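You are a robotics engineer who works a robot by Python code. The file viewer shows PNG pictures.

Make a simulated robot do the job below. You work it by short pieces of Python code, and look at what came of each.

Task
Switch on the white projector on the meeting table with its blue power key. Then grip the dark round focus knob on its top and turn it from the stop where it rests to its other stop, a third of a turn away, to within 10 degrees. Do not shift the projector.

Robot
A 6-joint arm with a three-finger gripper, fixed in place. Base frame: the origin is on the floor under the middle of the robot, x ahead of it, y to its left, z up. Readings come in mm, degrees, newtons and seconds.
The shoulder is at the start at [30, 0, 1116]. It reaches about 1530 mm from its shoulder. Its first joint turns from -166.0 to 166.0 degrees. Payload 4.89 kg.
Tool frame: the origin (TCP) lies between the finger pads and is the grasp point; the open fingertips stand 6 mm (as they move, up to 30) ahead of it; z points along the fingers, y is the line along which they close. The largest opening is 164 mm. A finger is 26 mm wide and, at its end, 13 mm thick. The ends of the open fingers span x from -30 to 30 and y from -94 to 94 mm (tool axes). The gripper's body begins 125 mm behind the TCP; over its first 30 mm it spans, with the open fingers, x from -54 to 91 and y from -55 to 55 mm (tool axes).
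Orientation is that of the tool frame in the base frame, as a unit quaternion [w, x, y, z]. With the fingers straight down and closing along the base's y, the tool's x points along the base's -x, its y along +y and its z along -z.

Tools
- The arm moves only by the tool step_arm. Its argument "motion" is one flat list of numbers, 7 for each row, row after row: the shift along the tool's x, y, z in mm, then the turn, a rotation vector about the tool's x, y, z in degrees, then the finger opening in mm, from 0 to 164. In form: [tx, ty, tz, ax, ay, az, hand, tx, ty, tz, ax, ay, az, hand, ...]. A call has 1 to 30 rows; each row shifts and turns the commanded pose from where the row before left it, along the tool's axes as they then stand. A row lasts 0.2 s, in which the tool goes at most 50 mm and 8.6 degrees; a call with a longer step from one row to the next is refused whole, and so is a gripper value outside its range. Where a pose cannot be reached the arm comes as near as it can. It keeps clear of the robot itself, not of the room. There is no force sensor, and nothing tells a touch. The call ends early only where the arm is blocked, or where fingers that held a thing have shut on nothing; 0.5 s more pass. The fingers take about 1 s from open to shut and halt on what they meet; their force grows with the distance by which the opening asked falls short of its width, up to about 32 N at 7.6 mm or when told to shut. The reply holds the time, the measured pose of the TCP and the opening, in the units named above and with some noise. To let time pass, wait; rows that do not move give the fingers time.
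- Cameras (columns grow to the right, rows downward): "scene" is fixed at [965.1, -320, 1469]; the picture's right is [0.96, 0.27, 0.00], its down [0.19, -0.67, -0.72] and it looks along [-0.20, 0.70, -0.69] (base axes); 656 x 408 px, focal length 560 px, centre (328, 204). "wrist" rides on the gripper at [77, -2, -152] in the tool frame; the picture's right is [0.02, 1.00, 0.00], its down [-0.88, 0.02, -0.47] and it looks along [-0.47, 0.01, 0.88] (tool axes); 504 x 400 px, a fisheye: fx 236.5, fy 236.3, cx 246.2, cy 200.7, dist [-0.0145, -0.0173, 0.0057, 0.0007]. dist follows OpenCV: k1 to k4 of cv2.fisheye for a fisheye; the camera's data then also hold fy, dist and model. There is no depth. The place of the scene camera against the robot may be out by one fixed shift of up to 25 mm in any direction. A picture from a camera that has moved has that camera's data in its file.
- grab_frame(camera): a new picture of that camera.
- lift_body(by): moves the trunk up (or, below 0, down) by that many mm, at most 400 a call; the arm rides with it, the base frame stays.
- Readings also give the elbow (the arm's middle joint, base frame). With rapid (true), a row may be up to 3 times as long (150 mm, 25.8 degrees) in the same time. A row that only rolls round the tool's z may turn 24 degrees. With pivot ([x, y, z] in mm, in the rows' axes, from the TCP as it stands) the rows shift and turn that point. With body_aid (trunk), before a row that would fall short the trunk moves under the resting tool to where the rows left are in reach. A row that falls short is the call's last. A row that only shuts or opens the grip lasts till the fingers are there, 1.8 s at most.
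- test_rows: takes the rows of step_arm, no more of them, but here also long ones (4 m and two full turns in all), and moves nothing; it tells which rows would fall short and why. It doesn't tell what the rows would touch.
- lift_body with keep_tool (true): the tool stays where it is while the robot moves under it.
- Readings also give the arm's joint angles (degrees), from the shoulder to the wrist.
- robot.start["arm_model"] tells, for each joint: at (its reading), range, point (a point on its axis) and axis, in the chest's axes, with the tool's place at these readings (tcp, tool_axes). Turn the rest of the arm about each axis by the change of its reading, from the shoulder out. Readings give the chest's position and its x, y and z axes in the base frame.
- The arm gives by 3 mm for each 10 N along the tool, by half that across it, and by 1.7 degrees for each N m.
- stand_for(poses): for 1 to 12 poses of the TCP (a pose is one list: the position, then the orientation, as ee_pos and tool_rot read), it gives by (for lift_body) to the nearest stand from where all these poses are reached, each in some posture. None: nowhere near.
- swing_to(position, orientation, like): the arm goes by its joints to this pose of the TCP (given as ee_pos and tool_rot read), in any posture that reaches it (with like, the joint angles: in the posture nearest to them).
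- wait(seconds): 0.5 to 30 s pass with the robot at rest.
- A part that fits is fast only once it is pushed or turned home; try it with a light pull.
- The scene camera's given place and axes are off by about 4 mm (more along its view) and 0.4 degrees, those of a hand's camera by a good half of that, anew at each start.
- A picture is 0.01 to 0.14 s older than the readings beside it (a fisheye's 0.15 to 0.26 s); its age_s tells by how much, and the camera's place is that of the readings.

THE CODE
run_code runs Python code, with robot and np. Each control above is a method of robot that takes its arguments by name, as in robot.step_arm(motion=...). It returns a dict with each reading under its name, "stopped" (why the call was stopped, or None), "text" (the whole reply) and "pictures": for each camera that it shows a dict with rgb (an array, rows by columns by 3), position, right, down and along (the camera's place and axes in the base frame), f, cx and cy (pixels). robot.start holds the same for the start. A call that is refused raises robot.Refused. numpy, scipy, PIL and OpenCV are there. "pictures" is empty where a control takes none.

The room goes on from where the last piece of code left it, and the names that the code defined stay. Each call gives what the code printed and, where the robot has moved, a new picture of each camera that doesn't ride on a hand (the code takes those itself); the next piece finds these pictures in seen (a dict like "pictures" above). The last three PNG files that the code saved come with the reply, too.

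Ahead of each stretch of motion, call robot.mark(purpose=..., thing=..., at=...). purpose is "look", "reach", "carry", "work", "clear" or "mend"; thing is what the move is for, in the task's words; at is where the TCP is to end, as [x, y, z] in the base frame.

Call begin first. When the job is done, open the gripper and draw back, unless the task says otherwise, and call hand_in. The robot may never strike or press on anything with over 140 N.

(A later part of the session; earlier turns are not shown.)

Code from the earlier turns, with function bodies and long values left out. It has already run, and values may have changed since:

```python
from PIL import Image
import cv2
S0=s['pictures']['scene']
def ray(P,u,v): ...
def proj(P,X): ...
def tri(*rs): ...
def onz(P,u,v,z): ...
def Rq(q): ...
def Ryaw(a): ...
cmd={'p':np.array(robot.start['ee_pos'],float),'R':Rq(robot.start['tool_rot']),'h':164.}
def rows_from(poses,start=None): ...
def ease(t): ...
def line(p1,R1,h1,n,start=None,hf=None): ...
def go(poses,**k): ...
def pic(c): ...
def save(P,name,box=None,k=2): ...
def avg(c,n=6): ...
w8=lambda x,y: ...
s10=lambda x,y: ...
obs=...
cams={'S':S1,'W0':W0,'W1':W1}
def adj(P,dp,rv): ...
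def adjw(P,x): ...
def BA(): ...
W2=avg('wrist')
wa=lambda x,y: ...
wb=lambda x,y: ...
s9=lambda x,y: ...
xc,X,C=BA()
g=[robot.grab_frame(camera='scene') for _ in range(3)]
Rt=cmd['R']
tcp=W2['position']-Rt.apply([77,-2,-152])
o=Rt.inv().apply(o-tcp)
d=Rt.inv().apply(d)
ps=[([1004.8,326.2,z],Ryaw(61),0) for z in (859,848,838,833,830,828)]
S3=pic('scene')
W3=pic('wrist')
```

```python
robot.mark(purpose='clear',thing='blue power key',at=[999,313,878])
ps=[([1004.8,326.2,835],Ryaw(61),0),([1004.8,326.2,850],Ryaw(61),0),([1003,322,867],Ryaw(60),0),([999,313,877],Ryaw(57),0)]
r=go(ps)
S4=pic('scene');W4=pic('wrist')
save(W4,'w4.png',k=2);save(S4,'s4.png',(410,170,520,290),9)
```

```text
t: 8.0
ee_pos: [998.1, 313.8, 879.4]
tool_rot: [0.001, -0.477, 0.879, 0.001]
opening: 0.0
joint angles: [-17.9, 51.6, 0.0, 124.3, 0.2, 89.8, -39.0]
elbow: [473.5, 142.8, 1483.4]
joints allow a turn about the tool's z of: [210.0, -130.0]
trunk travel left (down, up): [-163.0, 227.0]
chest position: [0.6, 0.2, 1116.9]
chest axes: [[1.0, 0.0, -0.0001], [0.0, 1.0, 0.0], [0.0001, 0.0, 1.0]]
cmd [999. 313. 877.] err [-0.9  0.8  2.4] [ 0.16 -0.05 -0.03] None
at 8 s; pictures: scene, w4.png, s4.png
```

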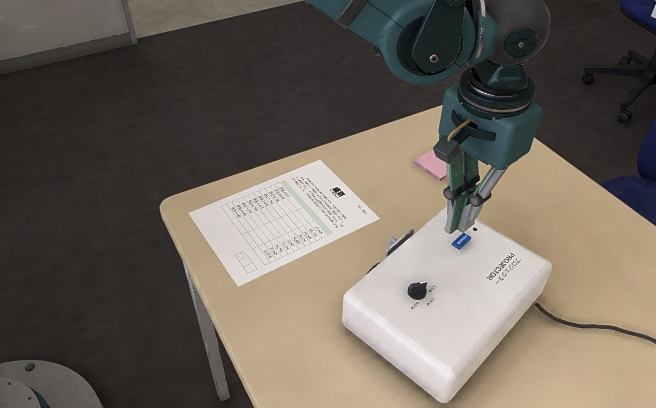

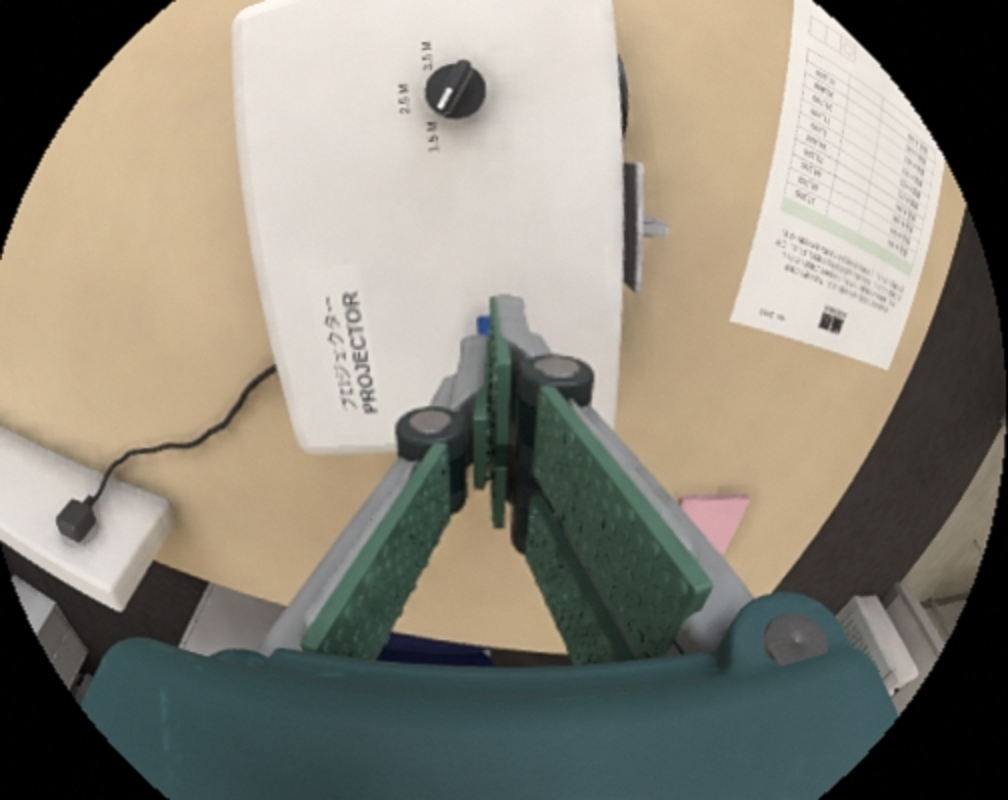

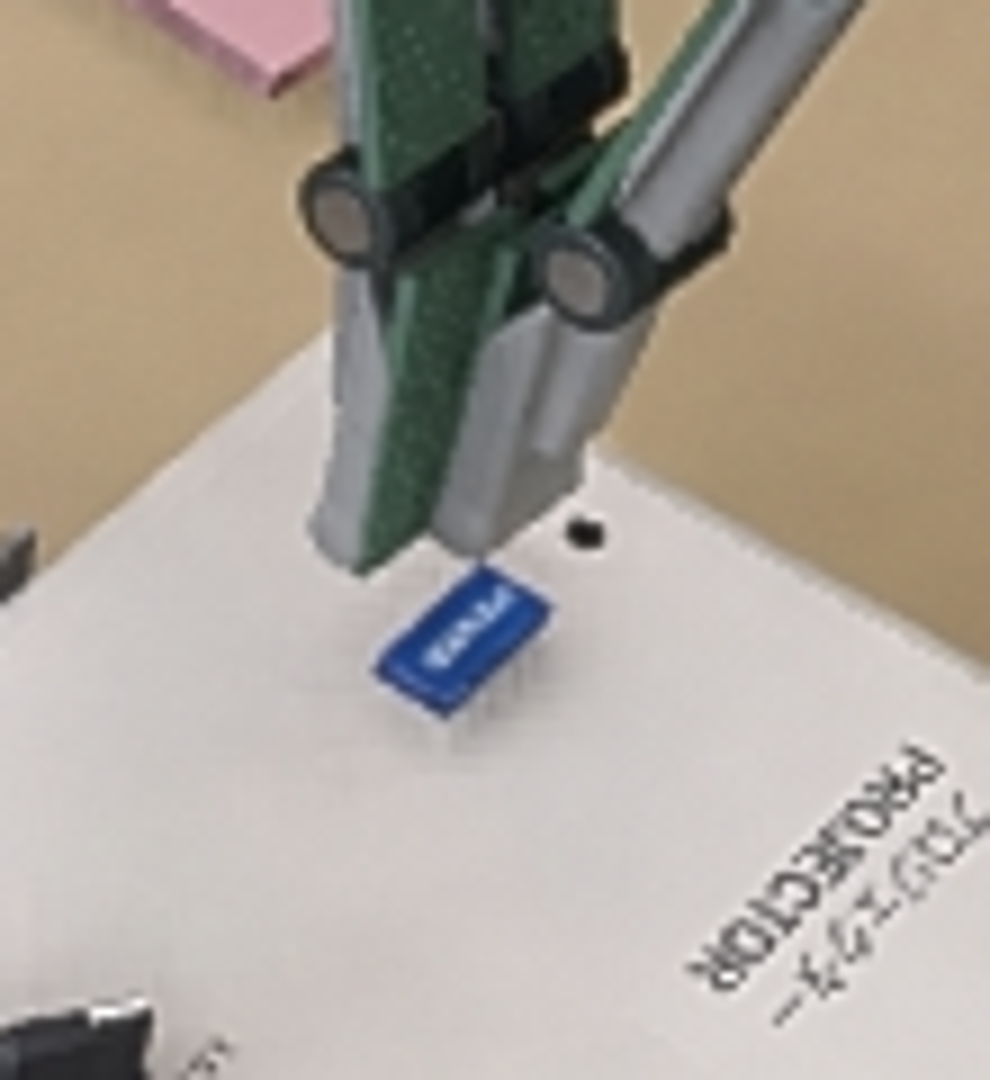

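```python
robot.mark(purpose='reach',thing='focus knob',at=[953,206,874])
r=go(line([953.2,205.4,872],Ryaw(32),40,7))
S5=avg('scene');W5=avg('wrist')
save(W5,'w5.png',k=3);save(S5,'s5.png',(385,200,505,320),9)
```

```text
t: 9.8
ee_pos: [951.6, 204.2, 871.4]
tool_rot: [0.001, -0.276, 0.961, 0.001]
opening: 39.8
joint angles: [-12.5, 46.2, 0.0, 130.7, 0.0, 89.8, -19.5]
elbow: [448.3, 94.0, 1525.8]
joints allow a turn about the tool's z of: [190.0, -150.0]
trunk travel left (down, up): [-163.0, 227.0]
chest position: [0.6, 0.3, 1116.9]
chest axes: [[1.0, -0.0001, -0.0001], [0.0001, 1.0, -0.0001], [0.0001, 0.0001, 1.0]]
cmd [953.2 205.4 872. ] err [-1.6 -1.2 -0.6] [ 0.14 -0.08  0.05] None
at 10 s; pictures: scene, w5.png, s5.png
```

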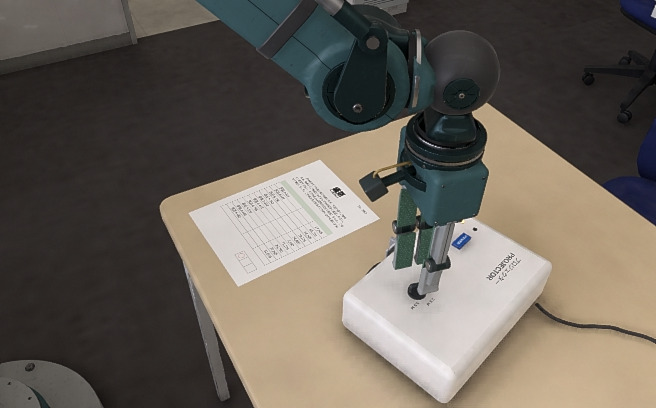

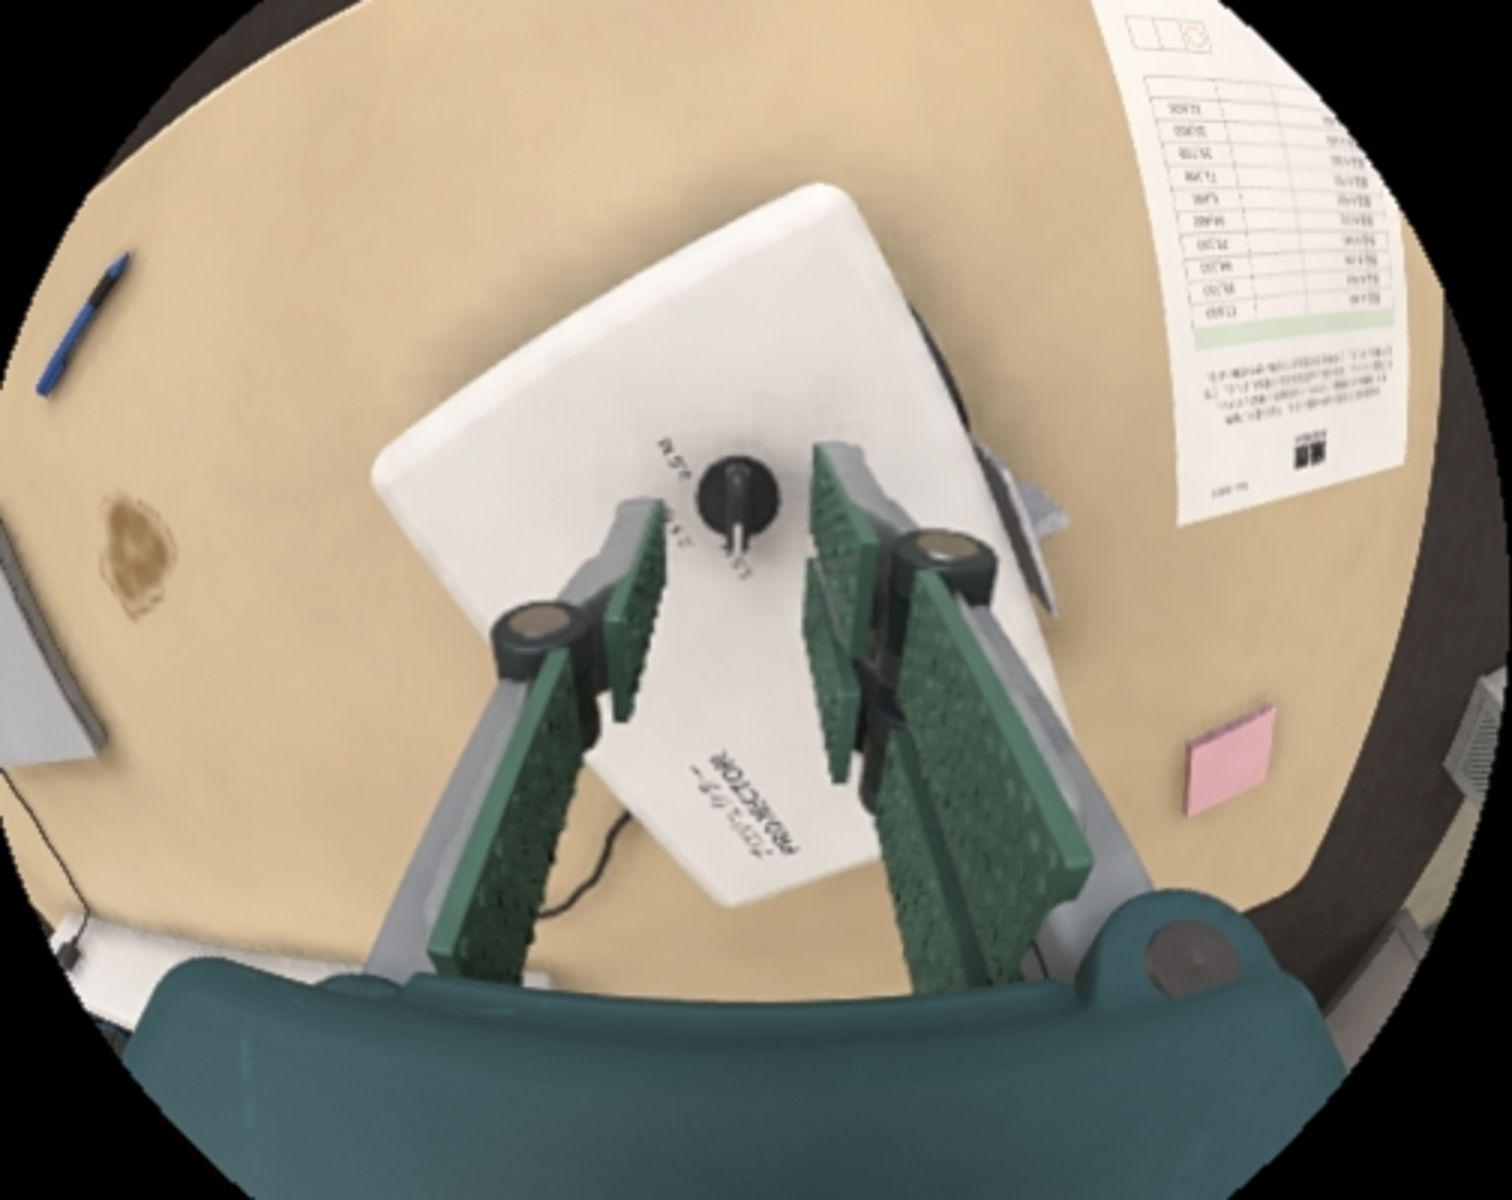

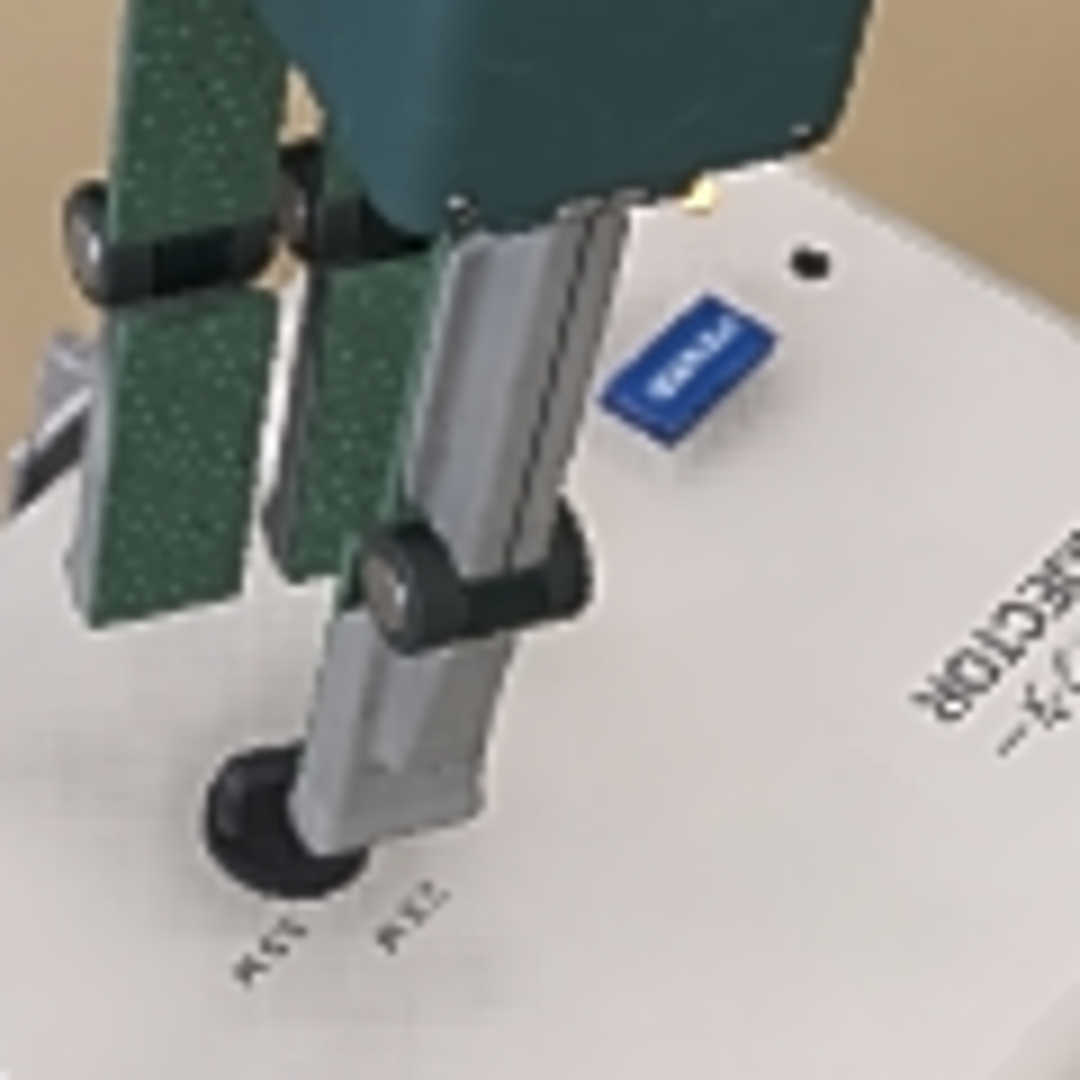

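```python
import time
save(W5,'w5a.png',(210,135,280,205),14)
L=[]
for i in range(8):
    g=robot.grab_frame(camera='scene');L.append(g['pictures']['scene']['rgb'][210:255,445:490]);time.sleep(.25)
Image.fromarray(np.hstack(L)).resize((45*8*4,45*4),Image.BICUBIC).save('l.png')
print(W5['position']-cmd['R'].apply([77,-2,-152]))
```

```text
[950.43986488 204.69987954 874.        ]
at 10 s; pictures: w5a.png, l.png
```

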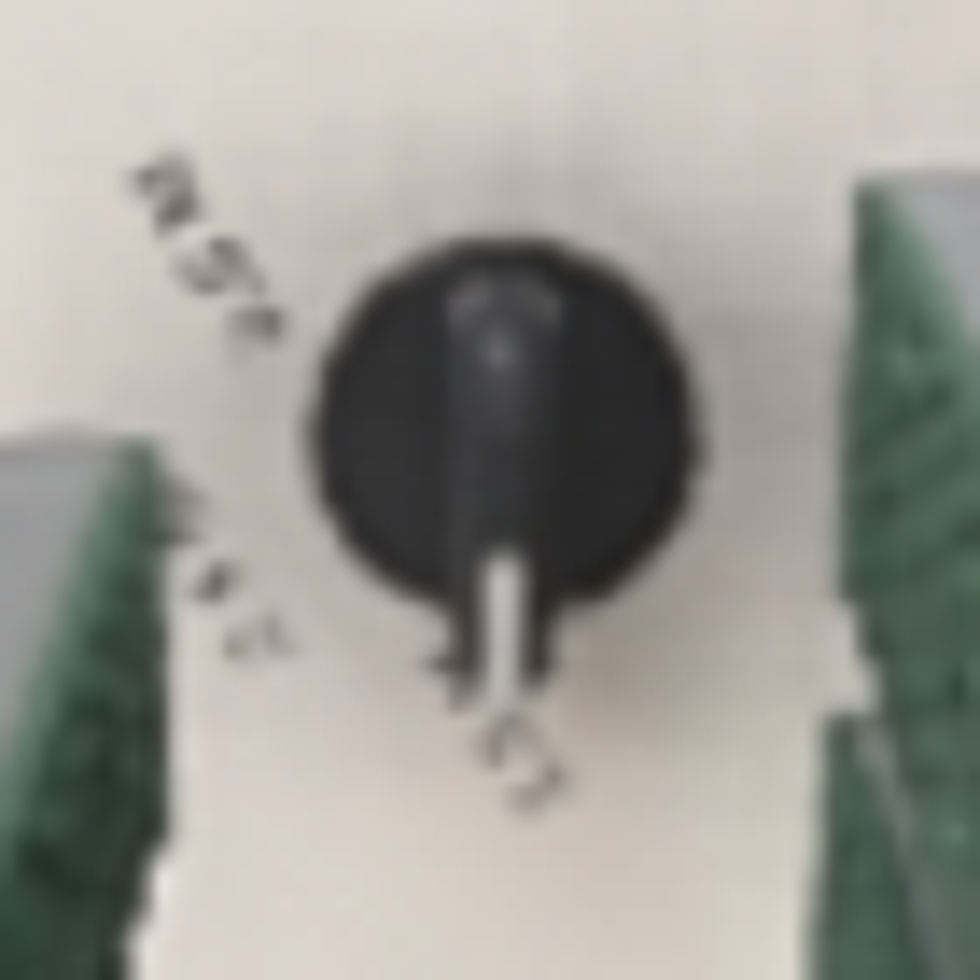

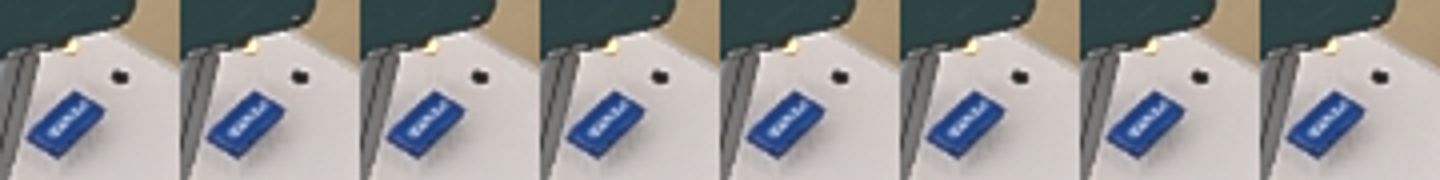

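```python
W5b=avg('wrist');tcp=W5b['position']-cmd['R'].apply([77,-2,-152]);print(tcp, robot.grab_frame(camera='wrist')['taken'])
save(W5b,'w5b.png',(210,135,280,205),14)
g=lambda P:cv2.cvtColor(P['rgb'][135:205,222:270],cv2.COLOR_RGB2GRAY).astype(np.float32)
print(cv2.phaseCorrelate(g(W5),g(W5b)))
wc=lambda x,y:(210+x/14,135+y/14)
cams['W5']=W5
obs['l35'].append(('W5',wc(208,255)));obs['ptr'].append(('W5',wc(503,630)));obs['w_in'].append(('W5',wc(503,553)))
obs['disc']=[('W1',w8(289,287)),('W2',wa(538,410)),('W5',wc(505,430))]
xc,X,C=BA()
for n in ('disc','w_in','w_out','ptr'):print(n,cmd['R'].inv().apply(X[n]-tcp).round(1))
for uv,xx in ((wc(852,178),30),(wc(160,437),13),(wc(842,600),4),(wc(825,715),-4)):
    o,d=ray(C['W5'],*uv);o=cmd['R'].inv().apply(o-tcp);d=cmd['R'].inv().apply(d);print(xx,o+d*(29-o[2])/d[2])
```

```text
[950.43986488 204.69987954 874.        ] 
((0.003489837190667089, -0.007515405316247836), 1.002522426760859)
cost 11.95908640344805 [-8.34  2.81 -4.87  0.15 -0.33 -0.27  3.01 -0.23 -0.11  0.33 -0.23  0.31]
led1 [1022.4  361.9  800.5] [0.9 1.6 2.9]
led2 [1000.4  374.1  800.1] [0.8 1.9 3.1]
keytxt [1003.7  326.9  805.8] [0.8 1.3 2.7]
l15 [971.9 220.  800.8] [0.6 0.6 2.2]
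l25 [972.7 195.6 801.4] [0.6 0.7 2.1]
l35 [952.1 182.7 800.8] [0.6 0.6 2.1]
ptr [957.  210.8 823. ] [0.6 0.6 2.1]
p1 [854.9 428.3 715.2] [0.8 1.7 3.3]
p3 [661.  204.3 717.3] [1.  1.1 2.9]
p4 [505.8 340.7 721.2] [1.8 1.8 3.4]
p2 [698.4 564.3 716.4] [1.5 2.5 3.4]
st [940.9 623.3 718.8] [1.3 5.5 5.1]
stain [1211.6  -98.1  714. ] [3.1 2.2 3.7]
tip [990.8 302.3 838.3] [0.6 0.7 2.4]
kc [1002.4  307.3  802.6] [0.7 0.7 2.4]
w_in [952.6 207.9 822.9] [0.6 0.6 2.1]
w_out [961.3 213.5 823.1] [0.6 0.6 2.1]
kfar1 [1018.4  338.   805.1] [0.8 1.4 2.7]
kfar2 [1005.3  347.1  802.7] [0.8 1.5 2.8]
disc [951.1 206.9 803.6] [0.6 0.6 2.2]
disc [-1.7  1.6 70.4]
w_in [-3.5  1.6 51.1]
w_out [-13.9   1.8  50.9]
ptr [-8.8  1.7 51. ]
30 [28.68471801 20.86815835 29.        ]
13 [ 12.44998349 -18.51138258  29.        ]
4 [ 2.75320115 21.63886918 29.        ]
-4 [-4.76802934 21.03628976 29.        ]
at 10 s; pictures: w5b.png
```

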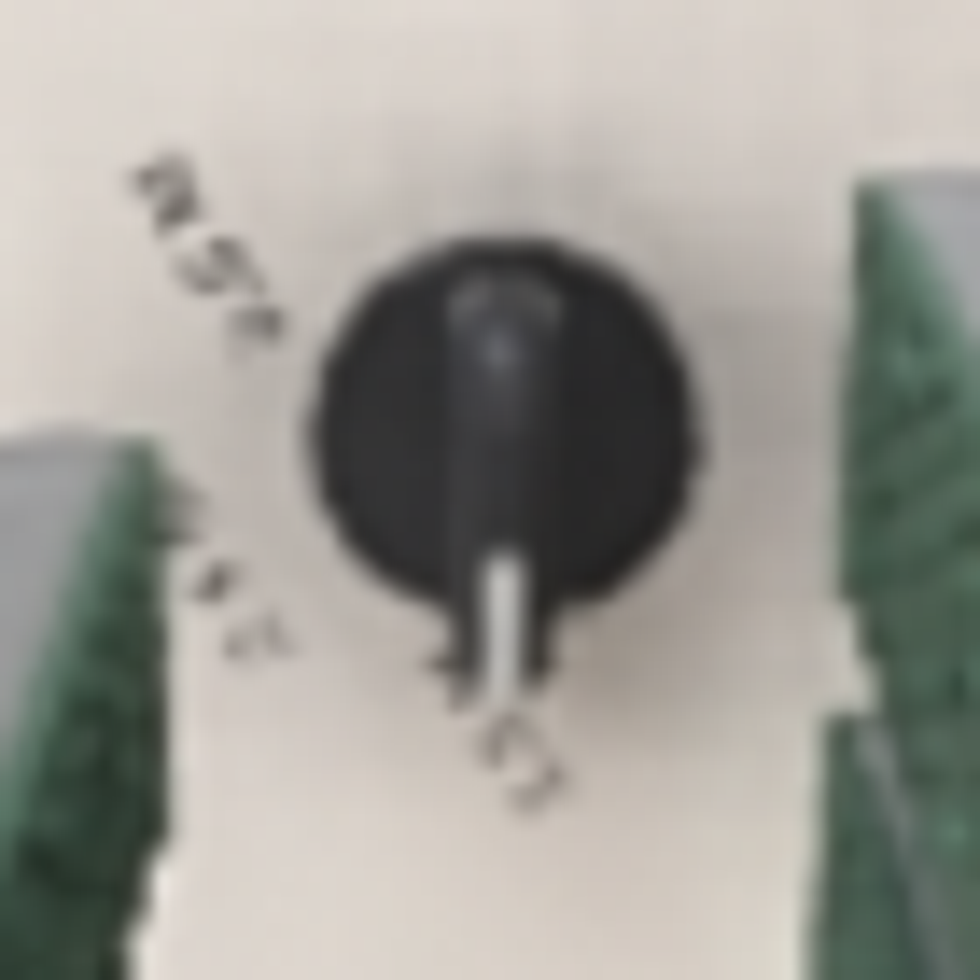

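```python
r=robot.wait(seconds=2);print(r['text'])
S6=avg('scene',3);save(S6,'s6.png',(385,200,505,320),7)
```

```text
t: 11.8
ee_pos: [951.6, 204.6, 871.6]
tool_rot: [0.0, -0.276, 0.961, 0.0]
opening: 39.8
joint angles: [-12.5, 46.2, 0.0, 130.7, -0.1, 90.0, -19.5]
elbow: [445.3, 93.8, 1527.4]
trunk travel left (down, up): [-163.0, 227.0]
chest position: [0.5, 0.2, 1117.0]
chest axes: [[1.0, 0.0, 0.0], [0.0, 1.0, 0.0], [0.0, 0.0, 1.0]]
at 12 s; pictures: scene, s6.png
```

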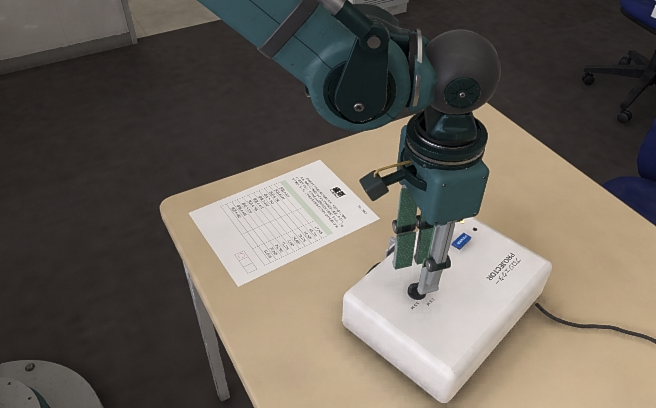

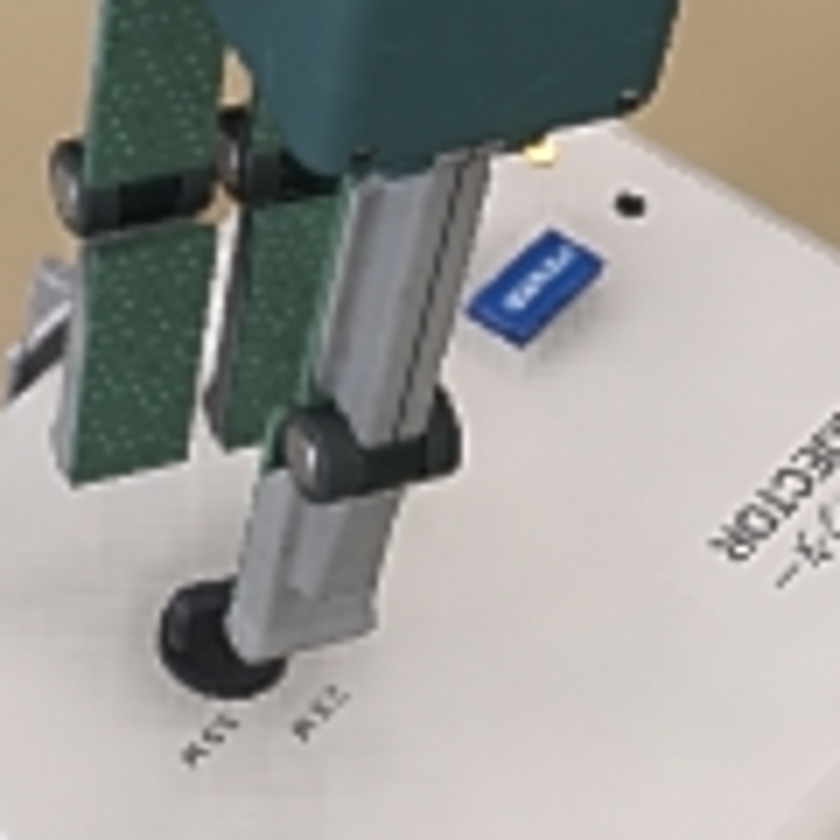

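```python
for i in range(4):
    r=robot.wait(seconds=1.5)
    P=pic('scene');a=P['rgb'][228:231,474:476].mean((0,1));b=P['rgb'][221:223,461:464].mean((0,1));print(r['t'],r['ee_pos'],a,b)
    if a.max()>120:break
save(P,'s6.png',(385,200,505,320),7)
```

```text
13.3 [951.6, 204.6, 871.6] [199.83333333 246.83333333 218.        ] [255.         251.66666667 203.        ]
at 13 s; pictures: scene, s6.png
```

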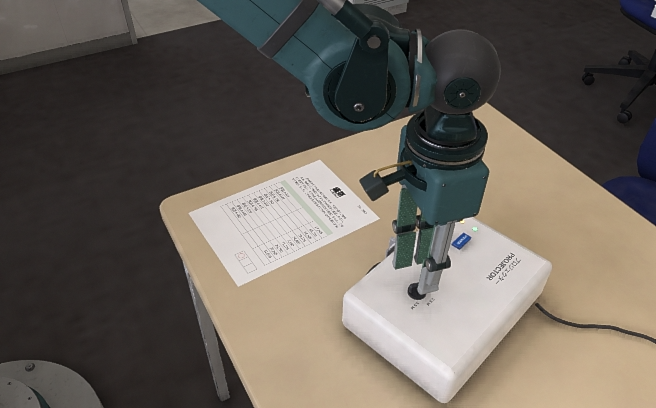

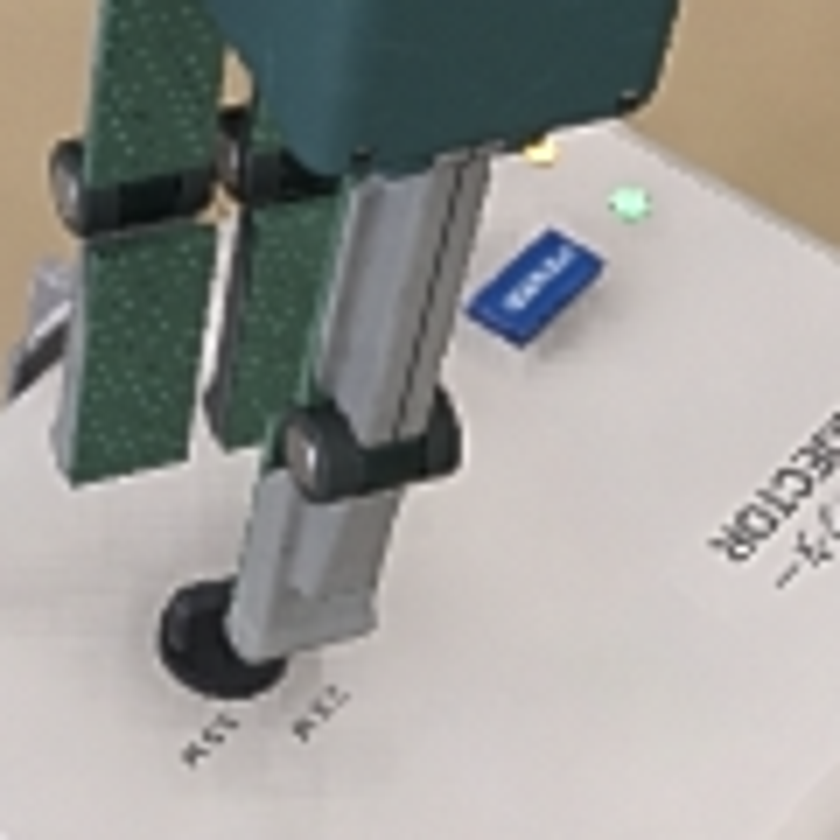

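```python
W6=avg('wrist');tcp=W6['position']-cmd['R'].apply([77,-2,-152]);print(tcp,W6['along'],W5['along'])
print(cv2.phaseCorrelate(g(W5),g(W6)))
save(W6,'w6.png',(210,135,280,205),14)
Q=adjw(W6,xc)
for n in ('disc','w_in','w_out','l35'):print(n,((proj(Q,X[n])-[210,135])*14).round())
```

```text
[950.43986488 203.29987954 872.7       ] [ 0.3977  0.2586 -0.8803] [ 0.3977  0.2596 -0.88  ]
((0.09238480778938651, 0.9300291276261774), 0.9974435805170624)
disc [524. 449.]
w_in [524. 574.]
w_out [524. 719.]
l35 [228. 274.]
at 13 s; pictures: w6.png
```

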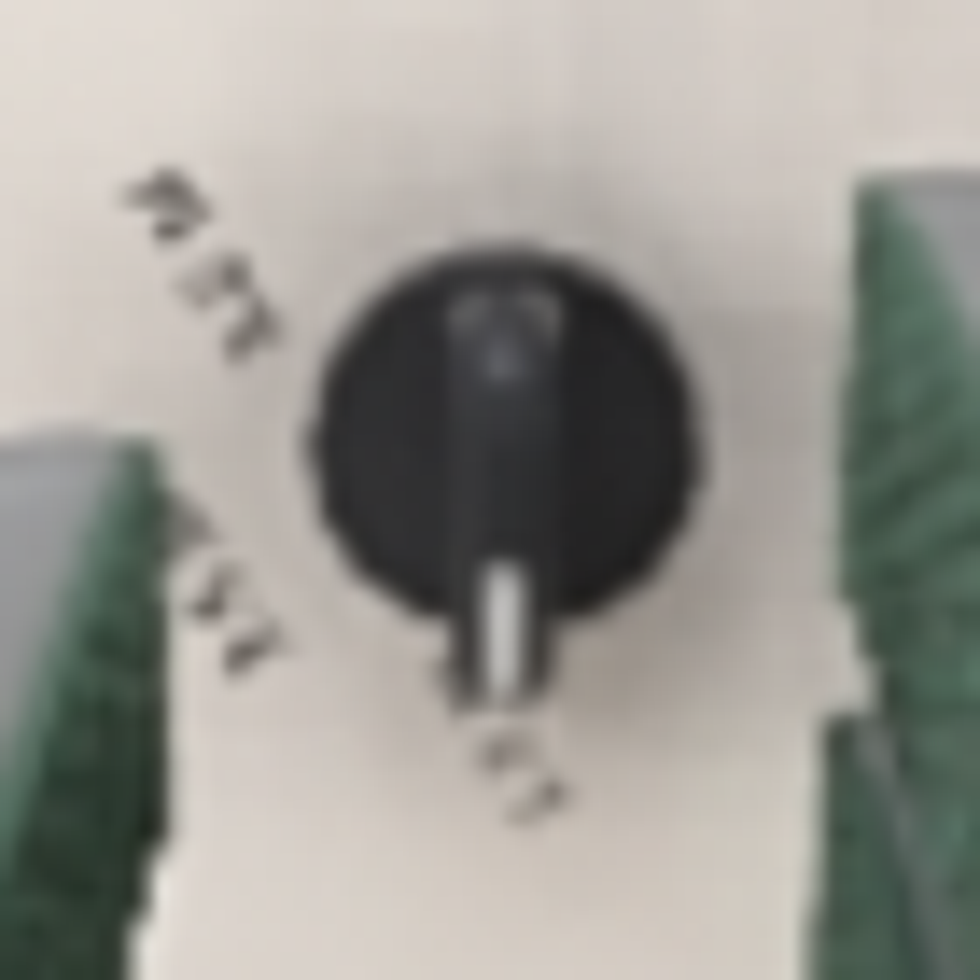

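```python
robot.mark(purpose='reach',thing='focus knob',at=[953,206,840])
r=go(line([953.9,206.1,839.5],Ryaw(32),24,4))
W7=avg('wrist');S7=pic('scene')
save(W7,'w7.png',(210,135,280,205),14);save(S7,'s7.png',(380,245,460,325),12)
print(W7['position']-cmd['R'].apply([77,-2,-152]))
```

```text
t: 14.5
ee_pos: [952.1, 206.7, 839.9]
tool_rot: [0.0, -0.276, 0.961, 0.0]
opening: 24.0
joint angles: [-12.6, 48.4, 0.0, 132.8, -0.1, 89.9, -19.4]
elbow: [461.5, 96.1, 1510.1]
joints allow a turn about the tool's z of: [190.0, -150.0]
trunk travel left (down, up): [-163.0, 227.0]
chest position: [0.4, 0.2, 1117.0]
chest axes: [[1.0, 0.0, 0.0001], [0.0, 1.0, 0.0], [-0.0001, 0.0, 1.0]]
cmd [953.9 206.1 839.5] err [-1.8  0.6  0.4] [0.   0.   0.05] None
[952.13986488 205.09987954 840.9       ]
at 14 s; pictures: scene, w7.png, s7.png
```

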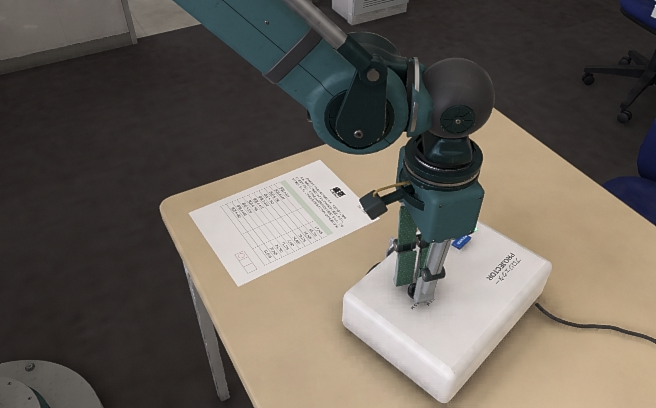

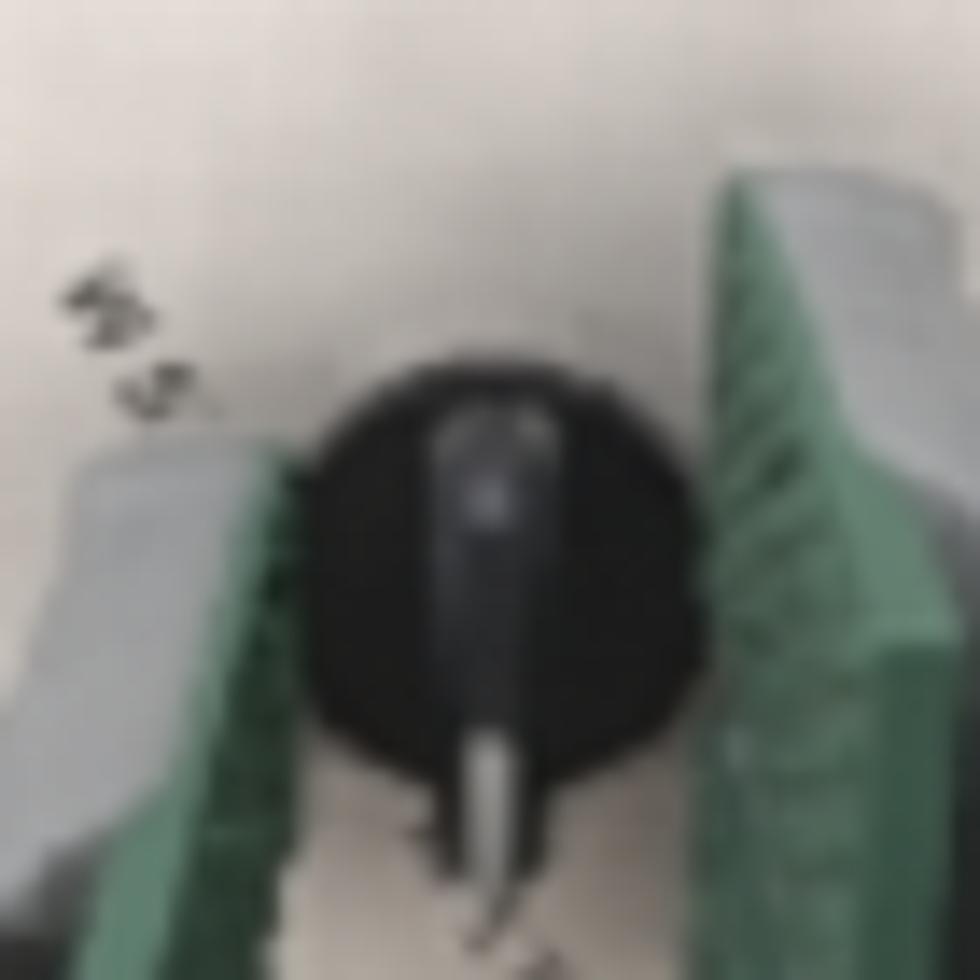

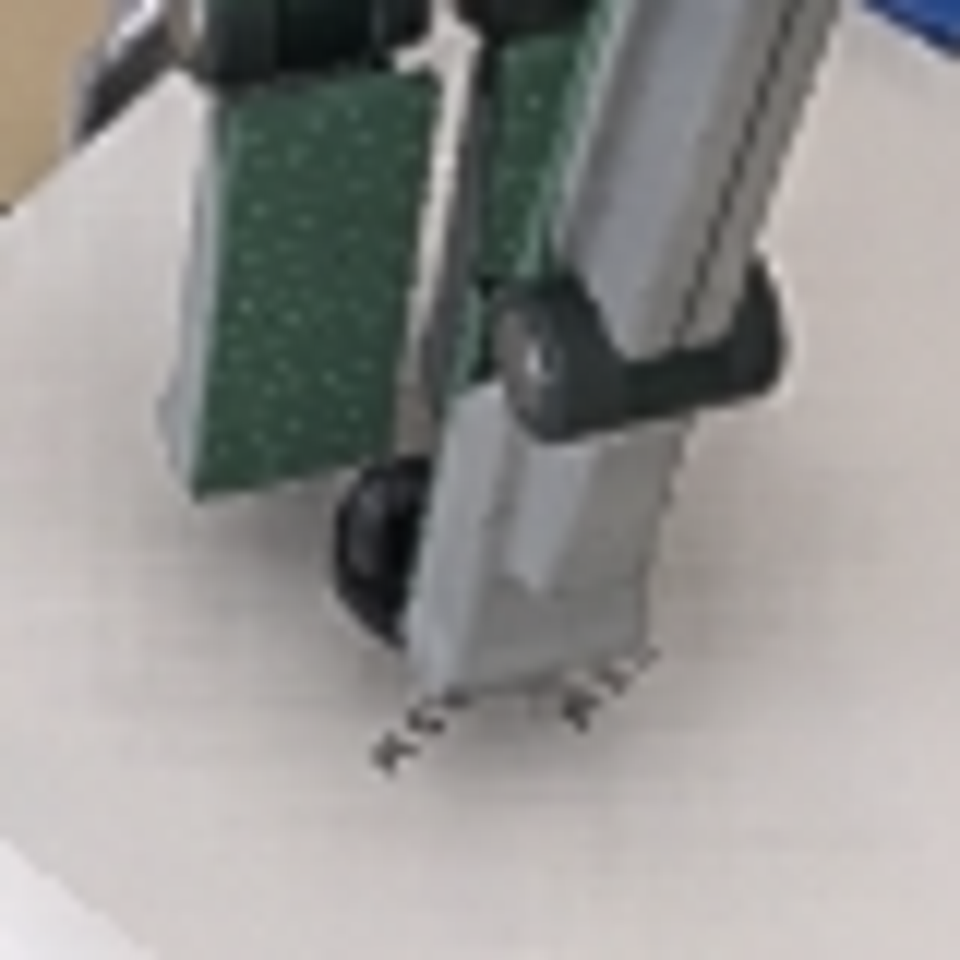

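```python
r=go([(cmd['p'],cmd['R'],0)])
W8=avg('wrist',3)
save(W8,'w8.png',(210,135,280,205),12)
```

```text
t: 15.2
ee_pos: [952.3, 206.4, 839.8]
tool_rot: [0.0, -0.276, 0.961, 0.0]
opening: 7.2
joint angles: [-12.6, 48.4, 0.0, 132.9, -0.2, 89.9, -19.4]
elbow: [461.5, 96.1, 1510.1]
joints allow a turn about the tool's z of: [190.0, -150.0]
trunk travel left (down, up): [-163.0, 227.0]
chest position: [0.5, 0.1, 1117.0]
chest axes: [[1.0, 0.0, 0.0], [0.0, 1.0, 0.0001], [0.0, -0.0001, 1.0]]
cmd [953.9 206.1 839.5] err [-1.6  0.3  0.3] [0.   0.   0.05] None
at 15 s; pictures: scene, w8.png
```

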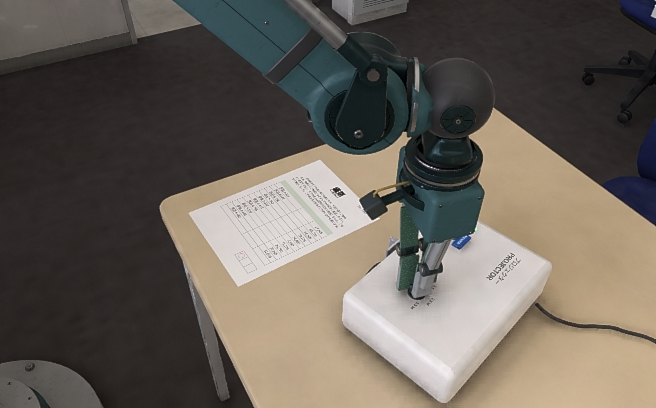

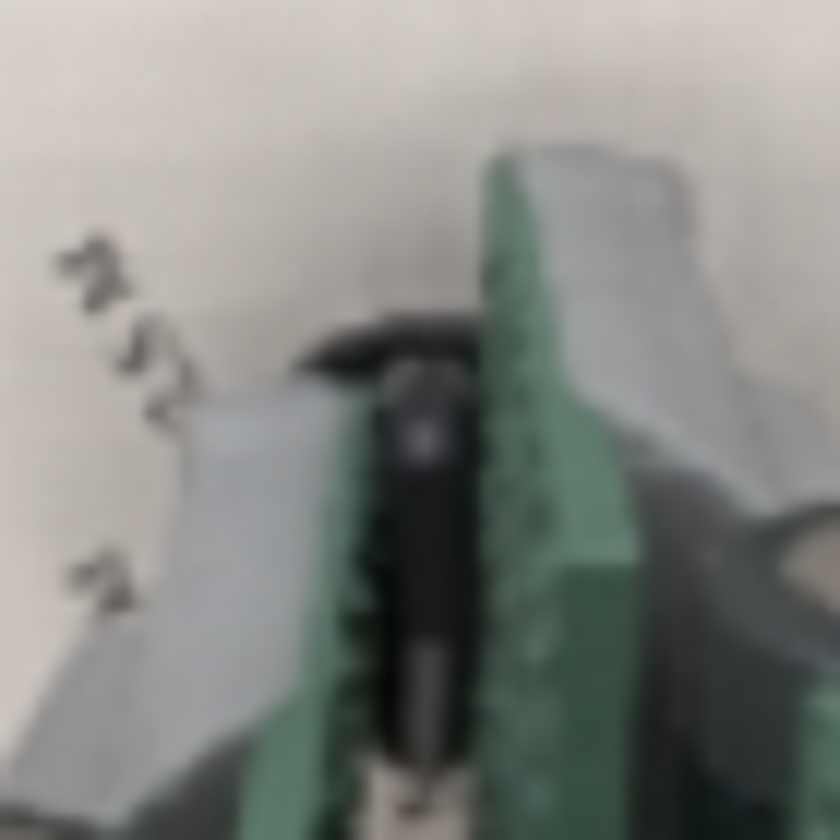

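```python
robot.mark(purpose='work',thing='focus knob',at=[953,206,840])
r=go(line(cmd['p'],Ryaw(32-119),0,14))
W9=avg('wrist');S9=pic('scene')
save(W9,'w9.png',k=2);save(W9,'w9a.png',(210,135,290,215),12)
```

```text
t: 18.2
ee_pos: [951.5, 202.8, 839.9]
tool_rot: [0.0, 0.687, 0.727, -0.005]
opening: 7.2
joint angles: [-12.5, 48.6, 0.0, 132.7, -0.3, 90.5, 99.3]
elbow: [463.8, 97.4, 1511.2]
joints allow a turn about the tool's z of: [70.0, -270.0]
trunk travel left (down, up): [-163.0, 227.0]
chest position: [0.3, -0.1, 1117.0]
chest axes: [[1.0, -0.0001, 0.0002], [0.0001, 1.0, 0.0003], [-0.0002, -0.0003, 1.0]]
cmd [953.9 206.1 839.5] err [-2.4 -3.3  0.4] [-0.42  0.39  0.24] None
at 18 s; pictures: scene, w9.png, w9a.png
```

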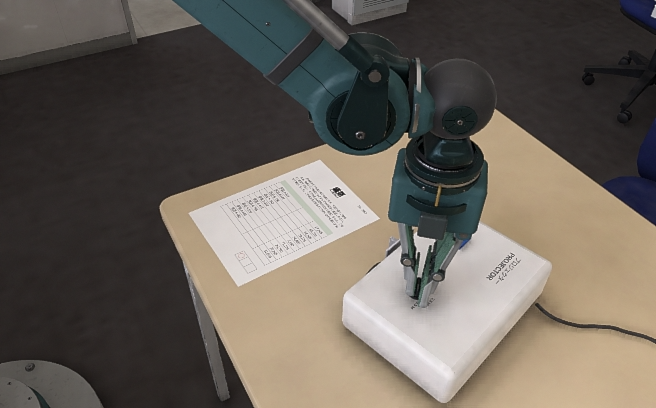

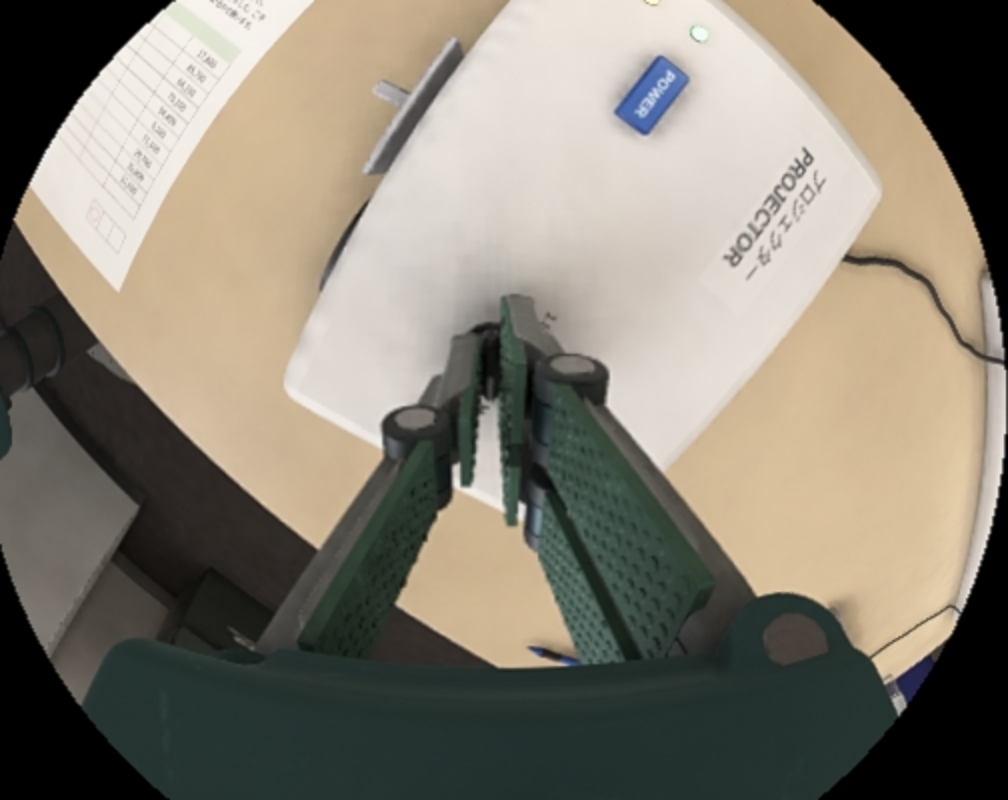

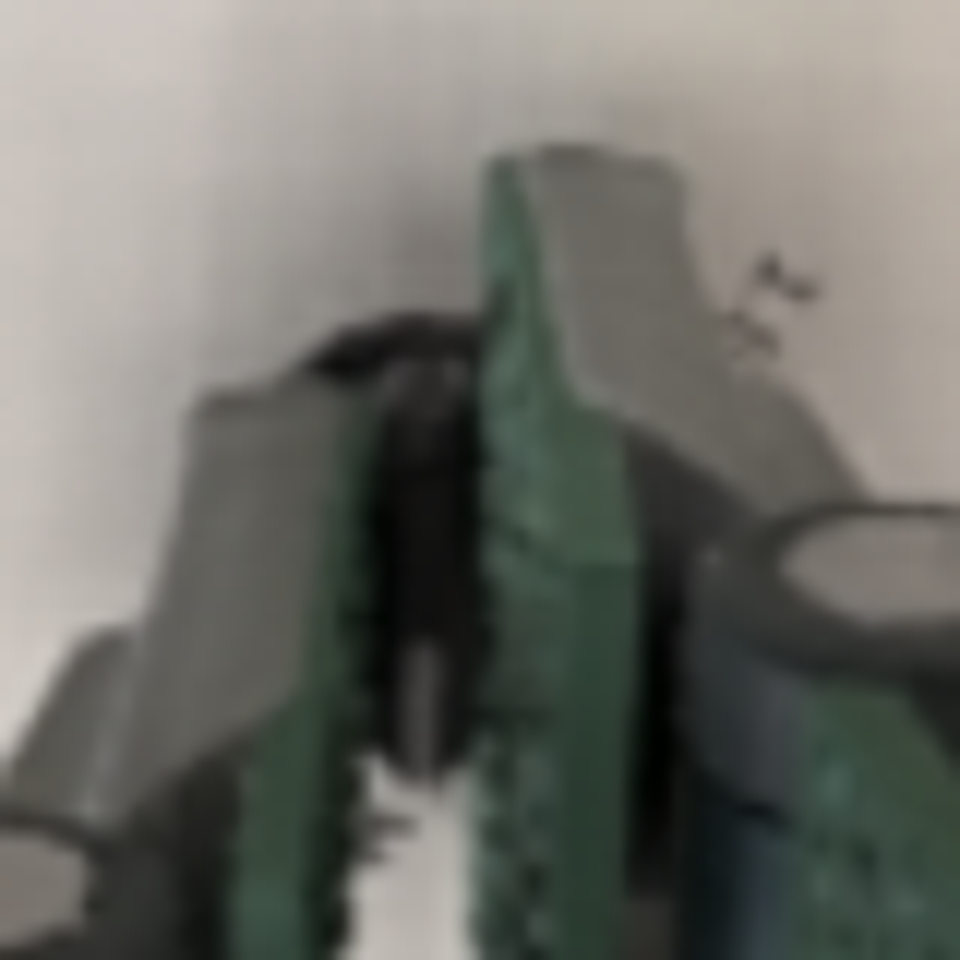

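```python
robot.mark(purpose='clear',thing='focus knob',at=[945,205,965])
ps=[(cmd['p'],cmd['R'],35)]+line([945,205,965],cmd['R'],120,6)
r=go(ps)
WF=avg('wrist');SF=avg('scene')
save(WF,'wf.png',k=2);save(WF,'wfa.png',(220,115,290,185),14);save(SF,'sf.png',(320,180,580,408),4)
gs=lambda P,b:cv2.cvtColor(P['rgb'][b[1]:b[3],b[0]:b[2]],cv2.COLOR_RGB2GRAY).astype(np.float32)
for b in ((480,245,560,310),(400,350,490,408),(335,280,390,345)):
    w=np.eye(2,3,dtype=np.float32);cc,w=cv2.findTransformECC(gs(S0,b),gs(SF,b),w,cv2.MOTION_TRANSLATION);print(cc,w[:,2])
```

```text
t: 20.8
ee_pos: [946.1, 204.3, 964.7]
tool_rot: [0.001, 0.688, 0.726, 0.001]
opening: 120.1
joint angles: [-12.7, 40.3, 0.0, 124.0, -0.1, 90.0, 99.6]
elbow: [404.8, 81.4, 1568.4]
joints allow a turn about the tool's z of: [70.0, -270.0]
trunk travel left (down, up): [-163.0, 227.0]
chest position: [0.6, 0.2, 1116.9]
chest axes: [[1.0, 0.0, -0.0001], [0.0, 1.0, 0.0], [0.0001, 0.0, 1.0]]
cmd [945. 205. 965.] err [ 1.1 -0.7 -0.3] [ 0.   -0.16  0.08] None
0.9931601376971493 [0.10515332 0.06704259]
0.9836972384348617 [-0.12626046 -0.24036616]
0.9927038528994031 [-0.11790927 -0.07004412]
at 21 s; pictures: scene, wf.png, wfa.png, sf.png
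```

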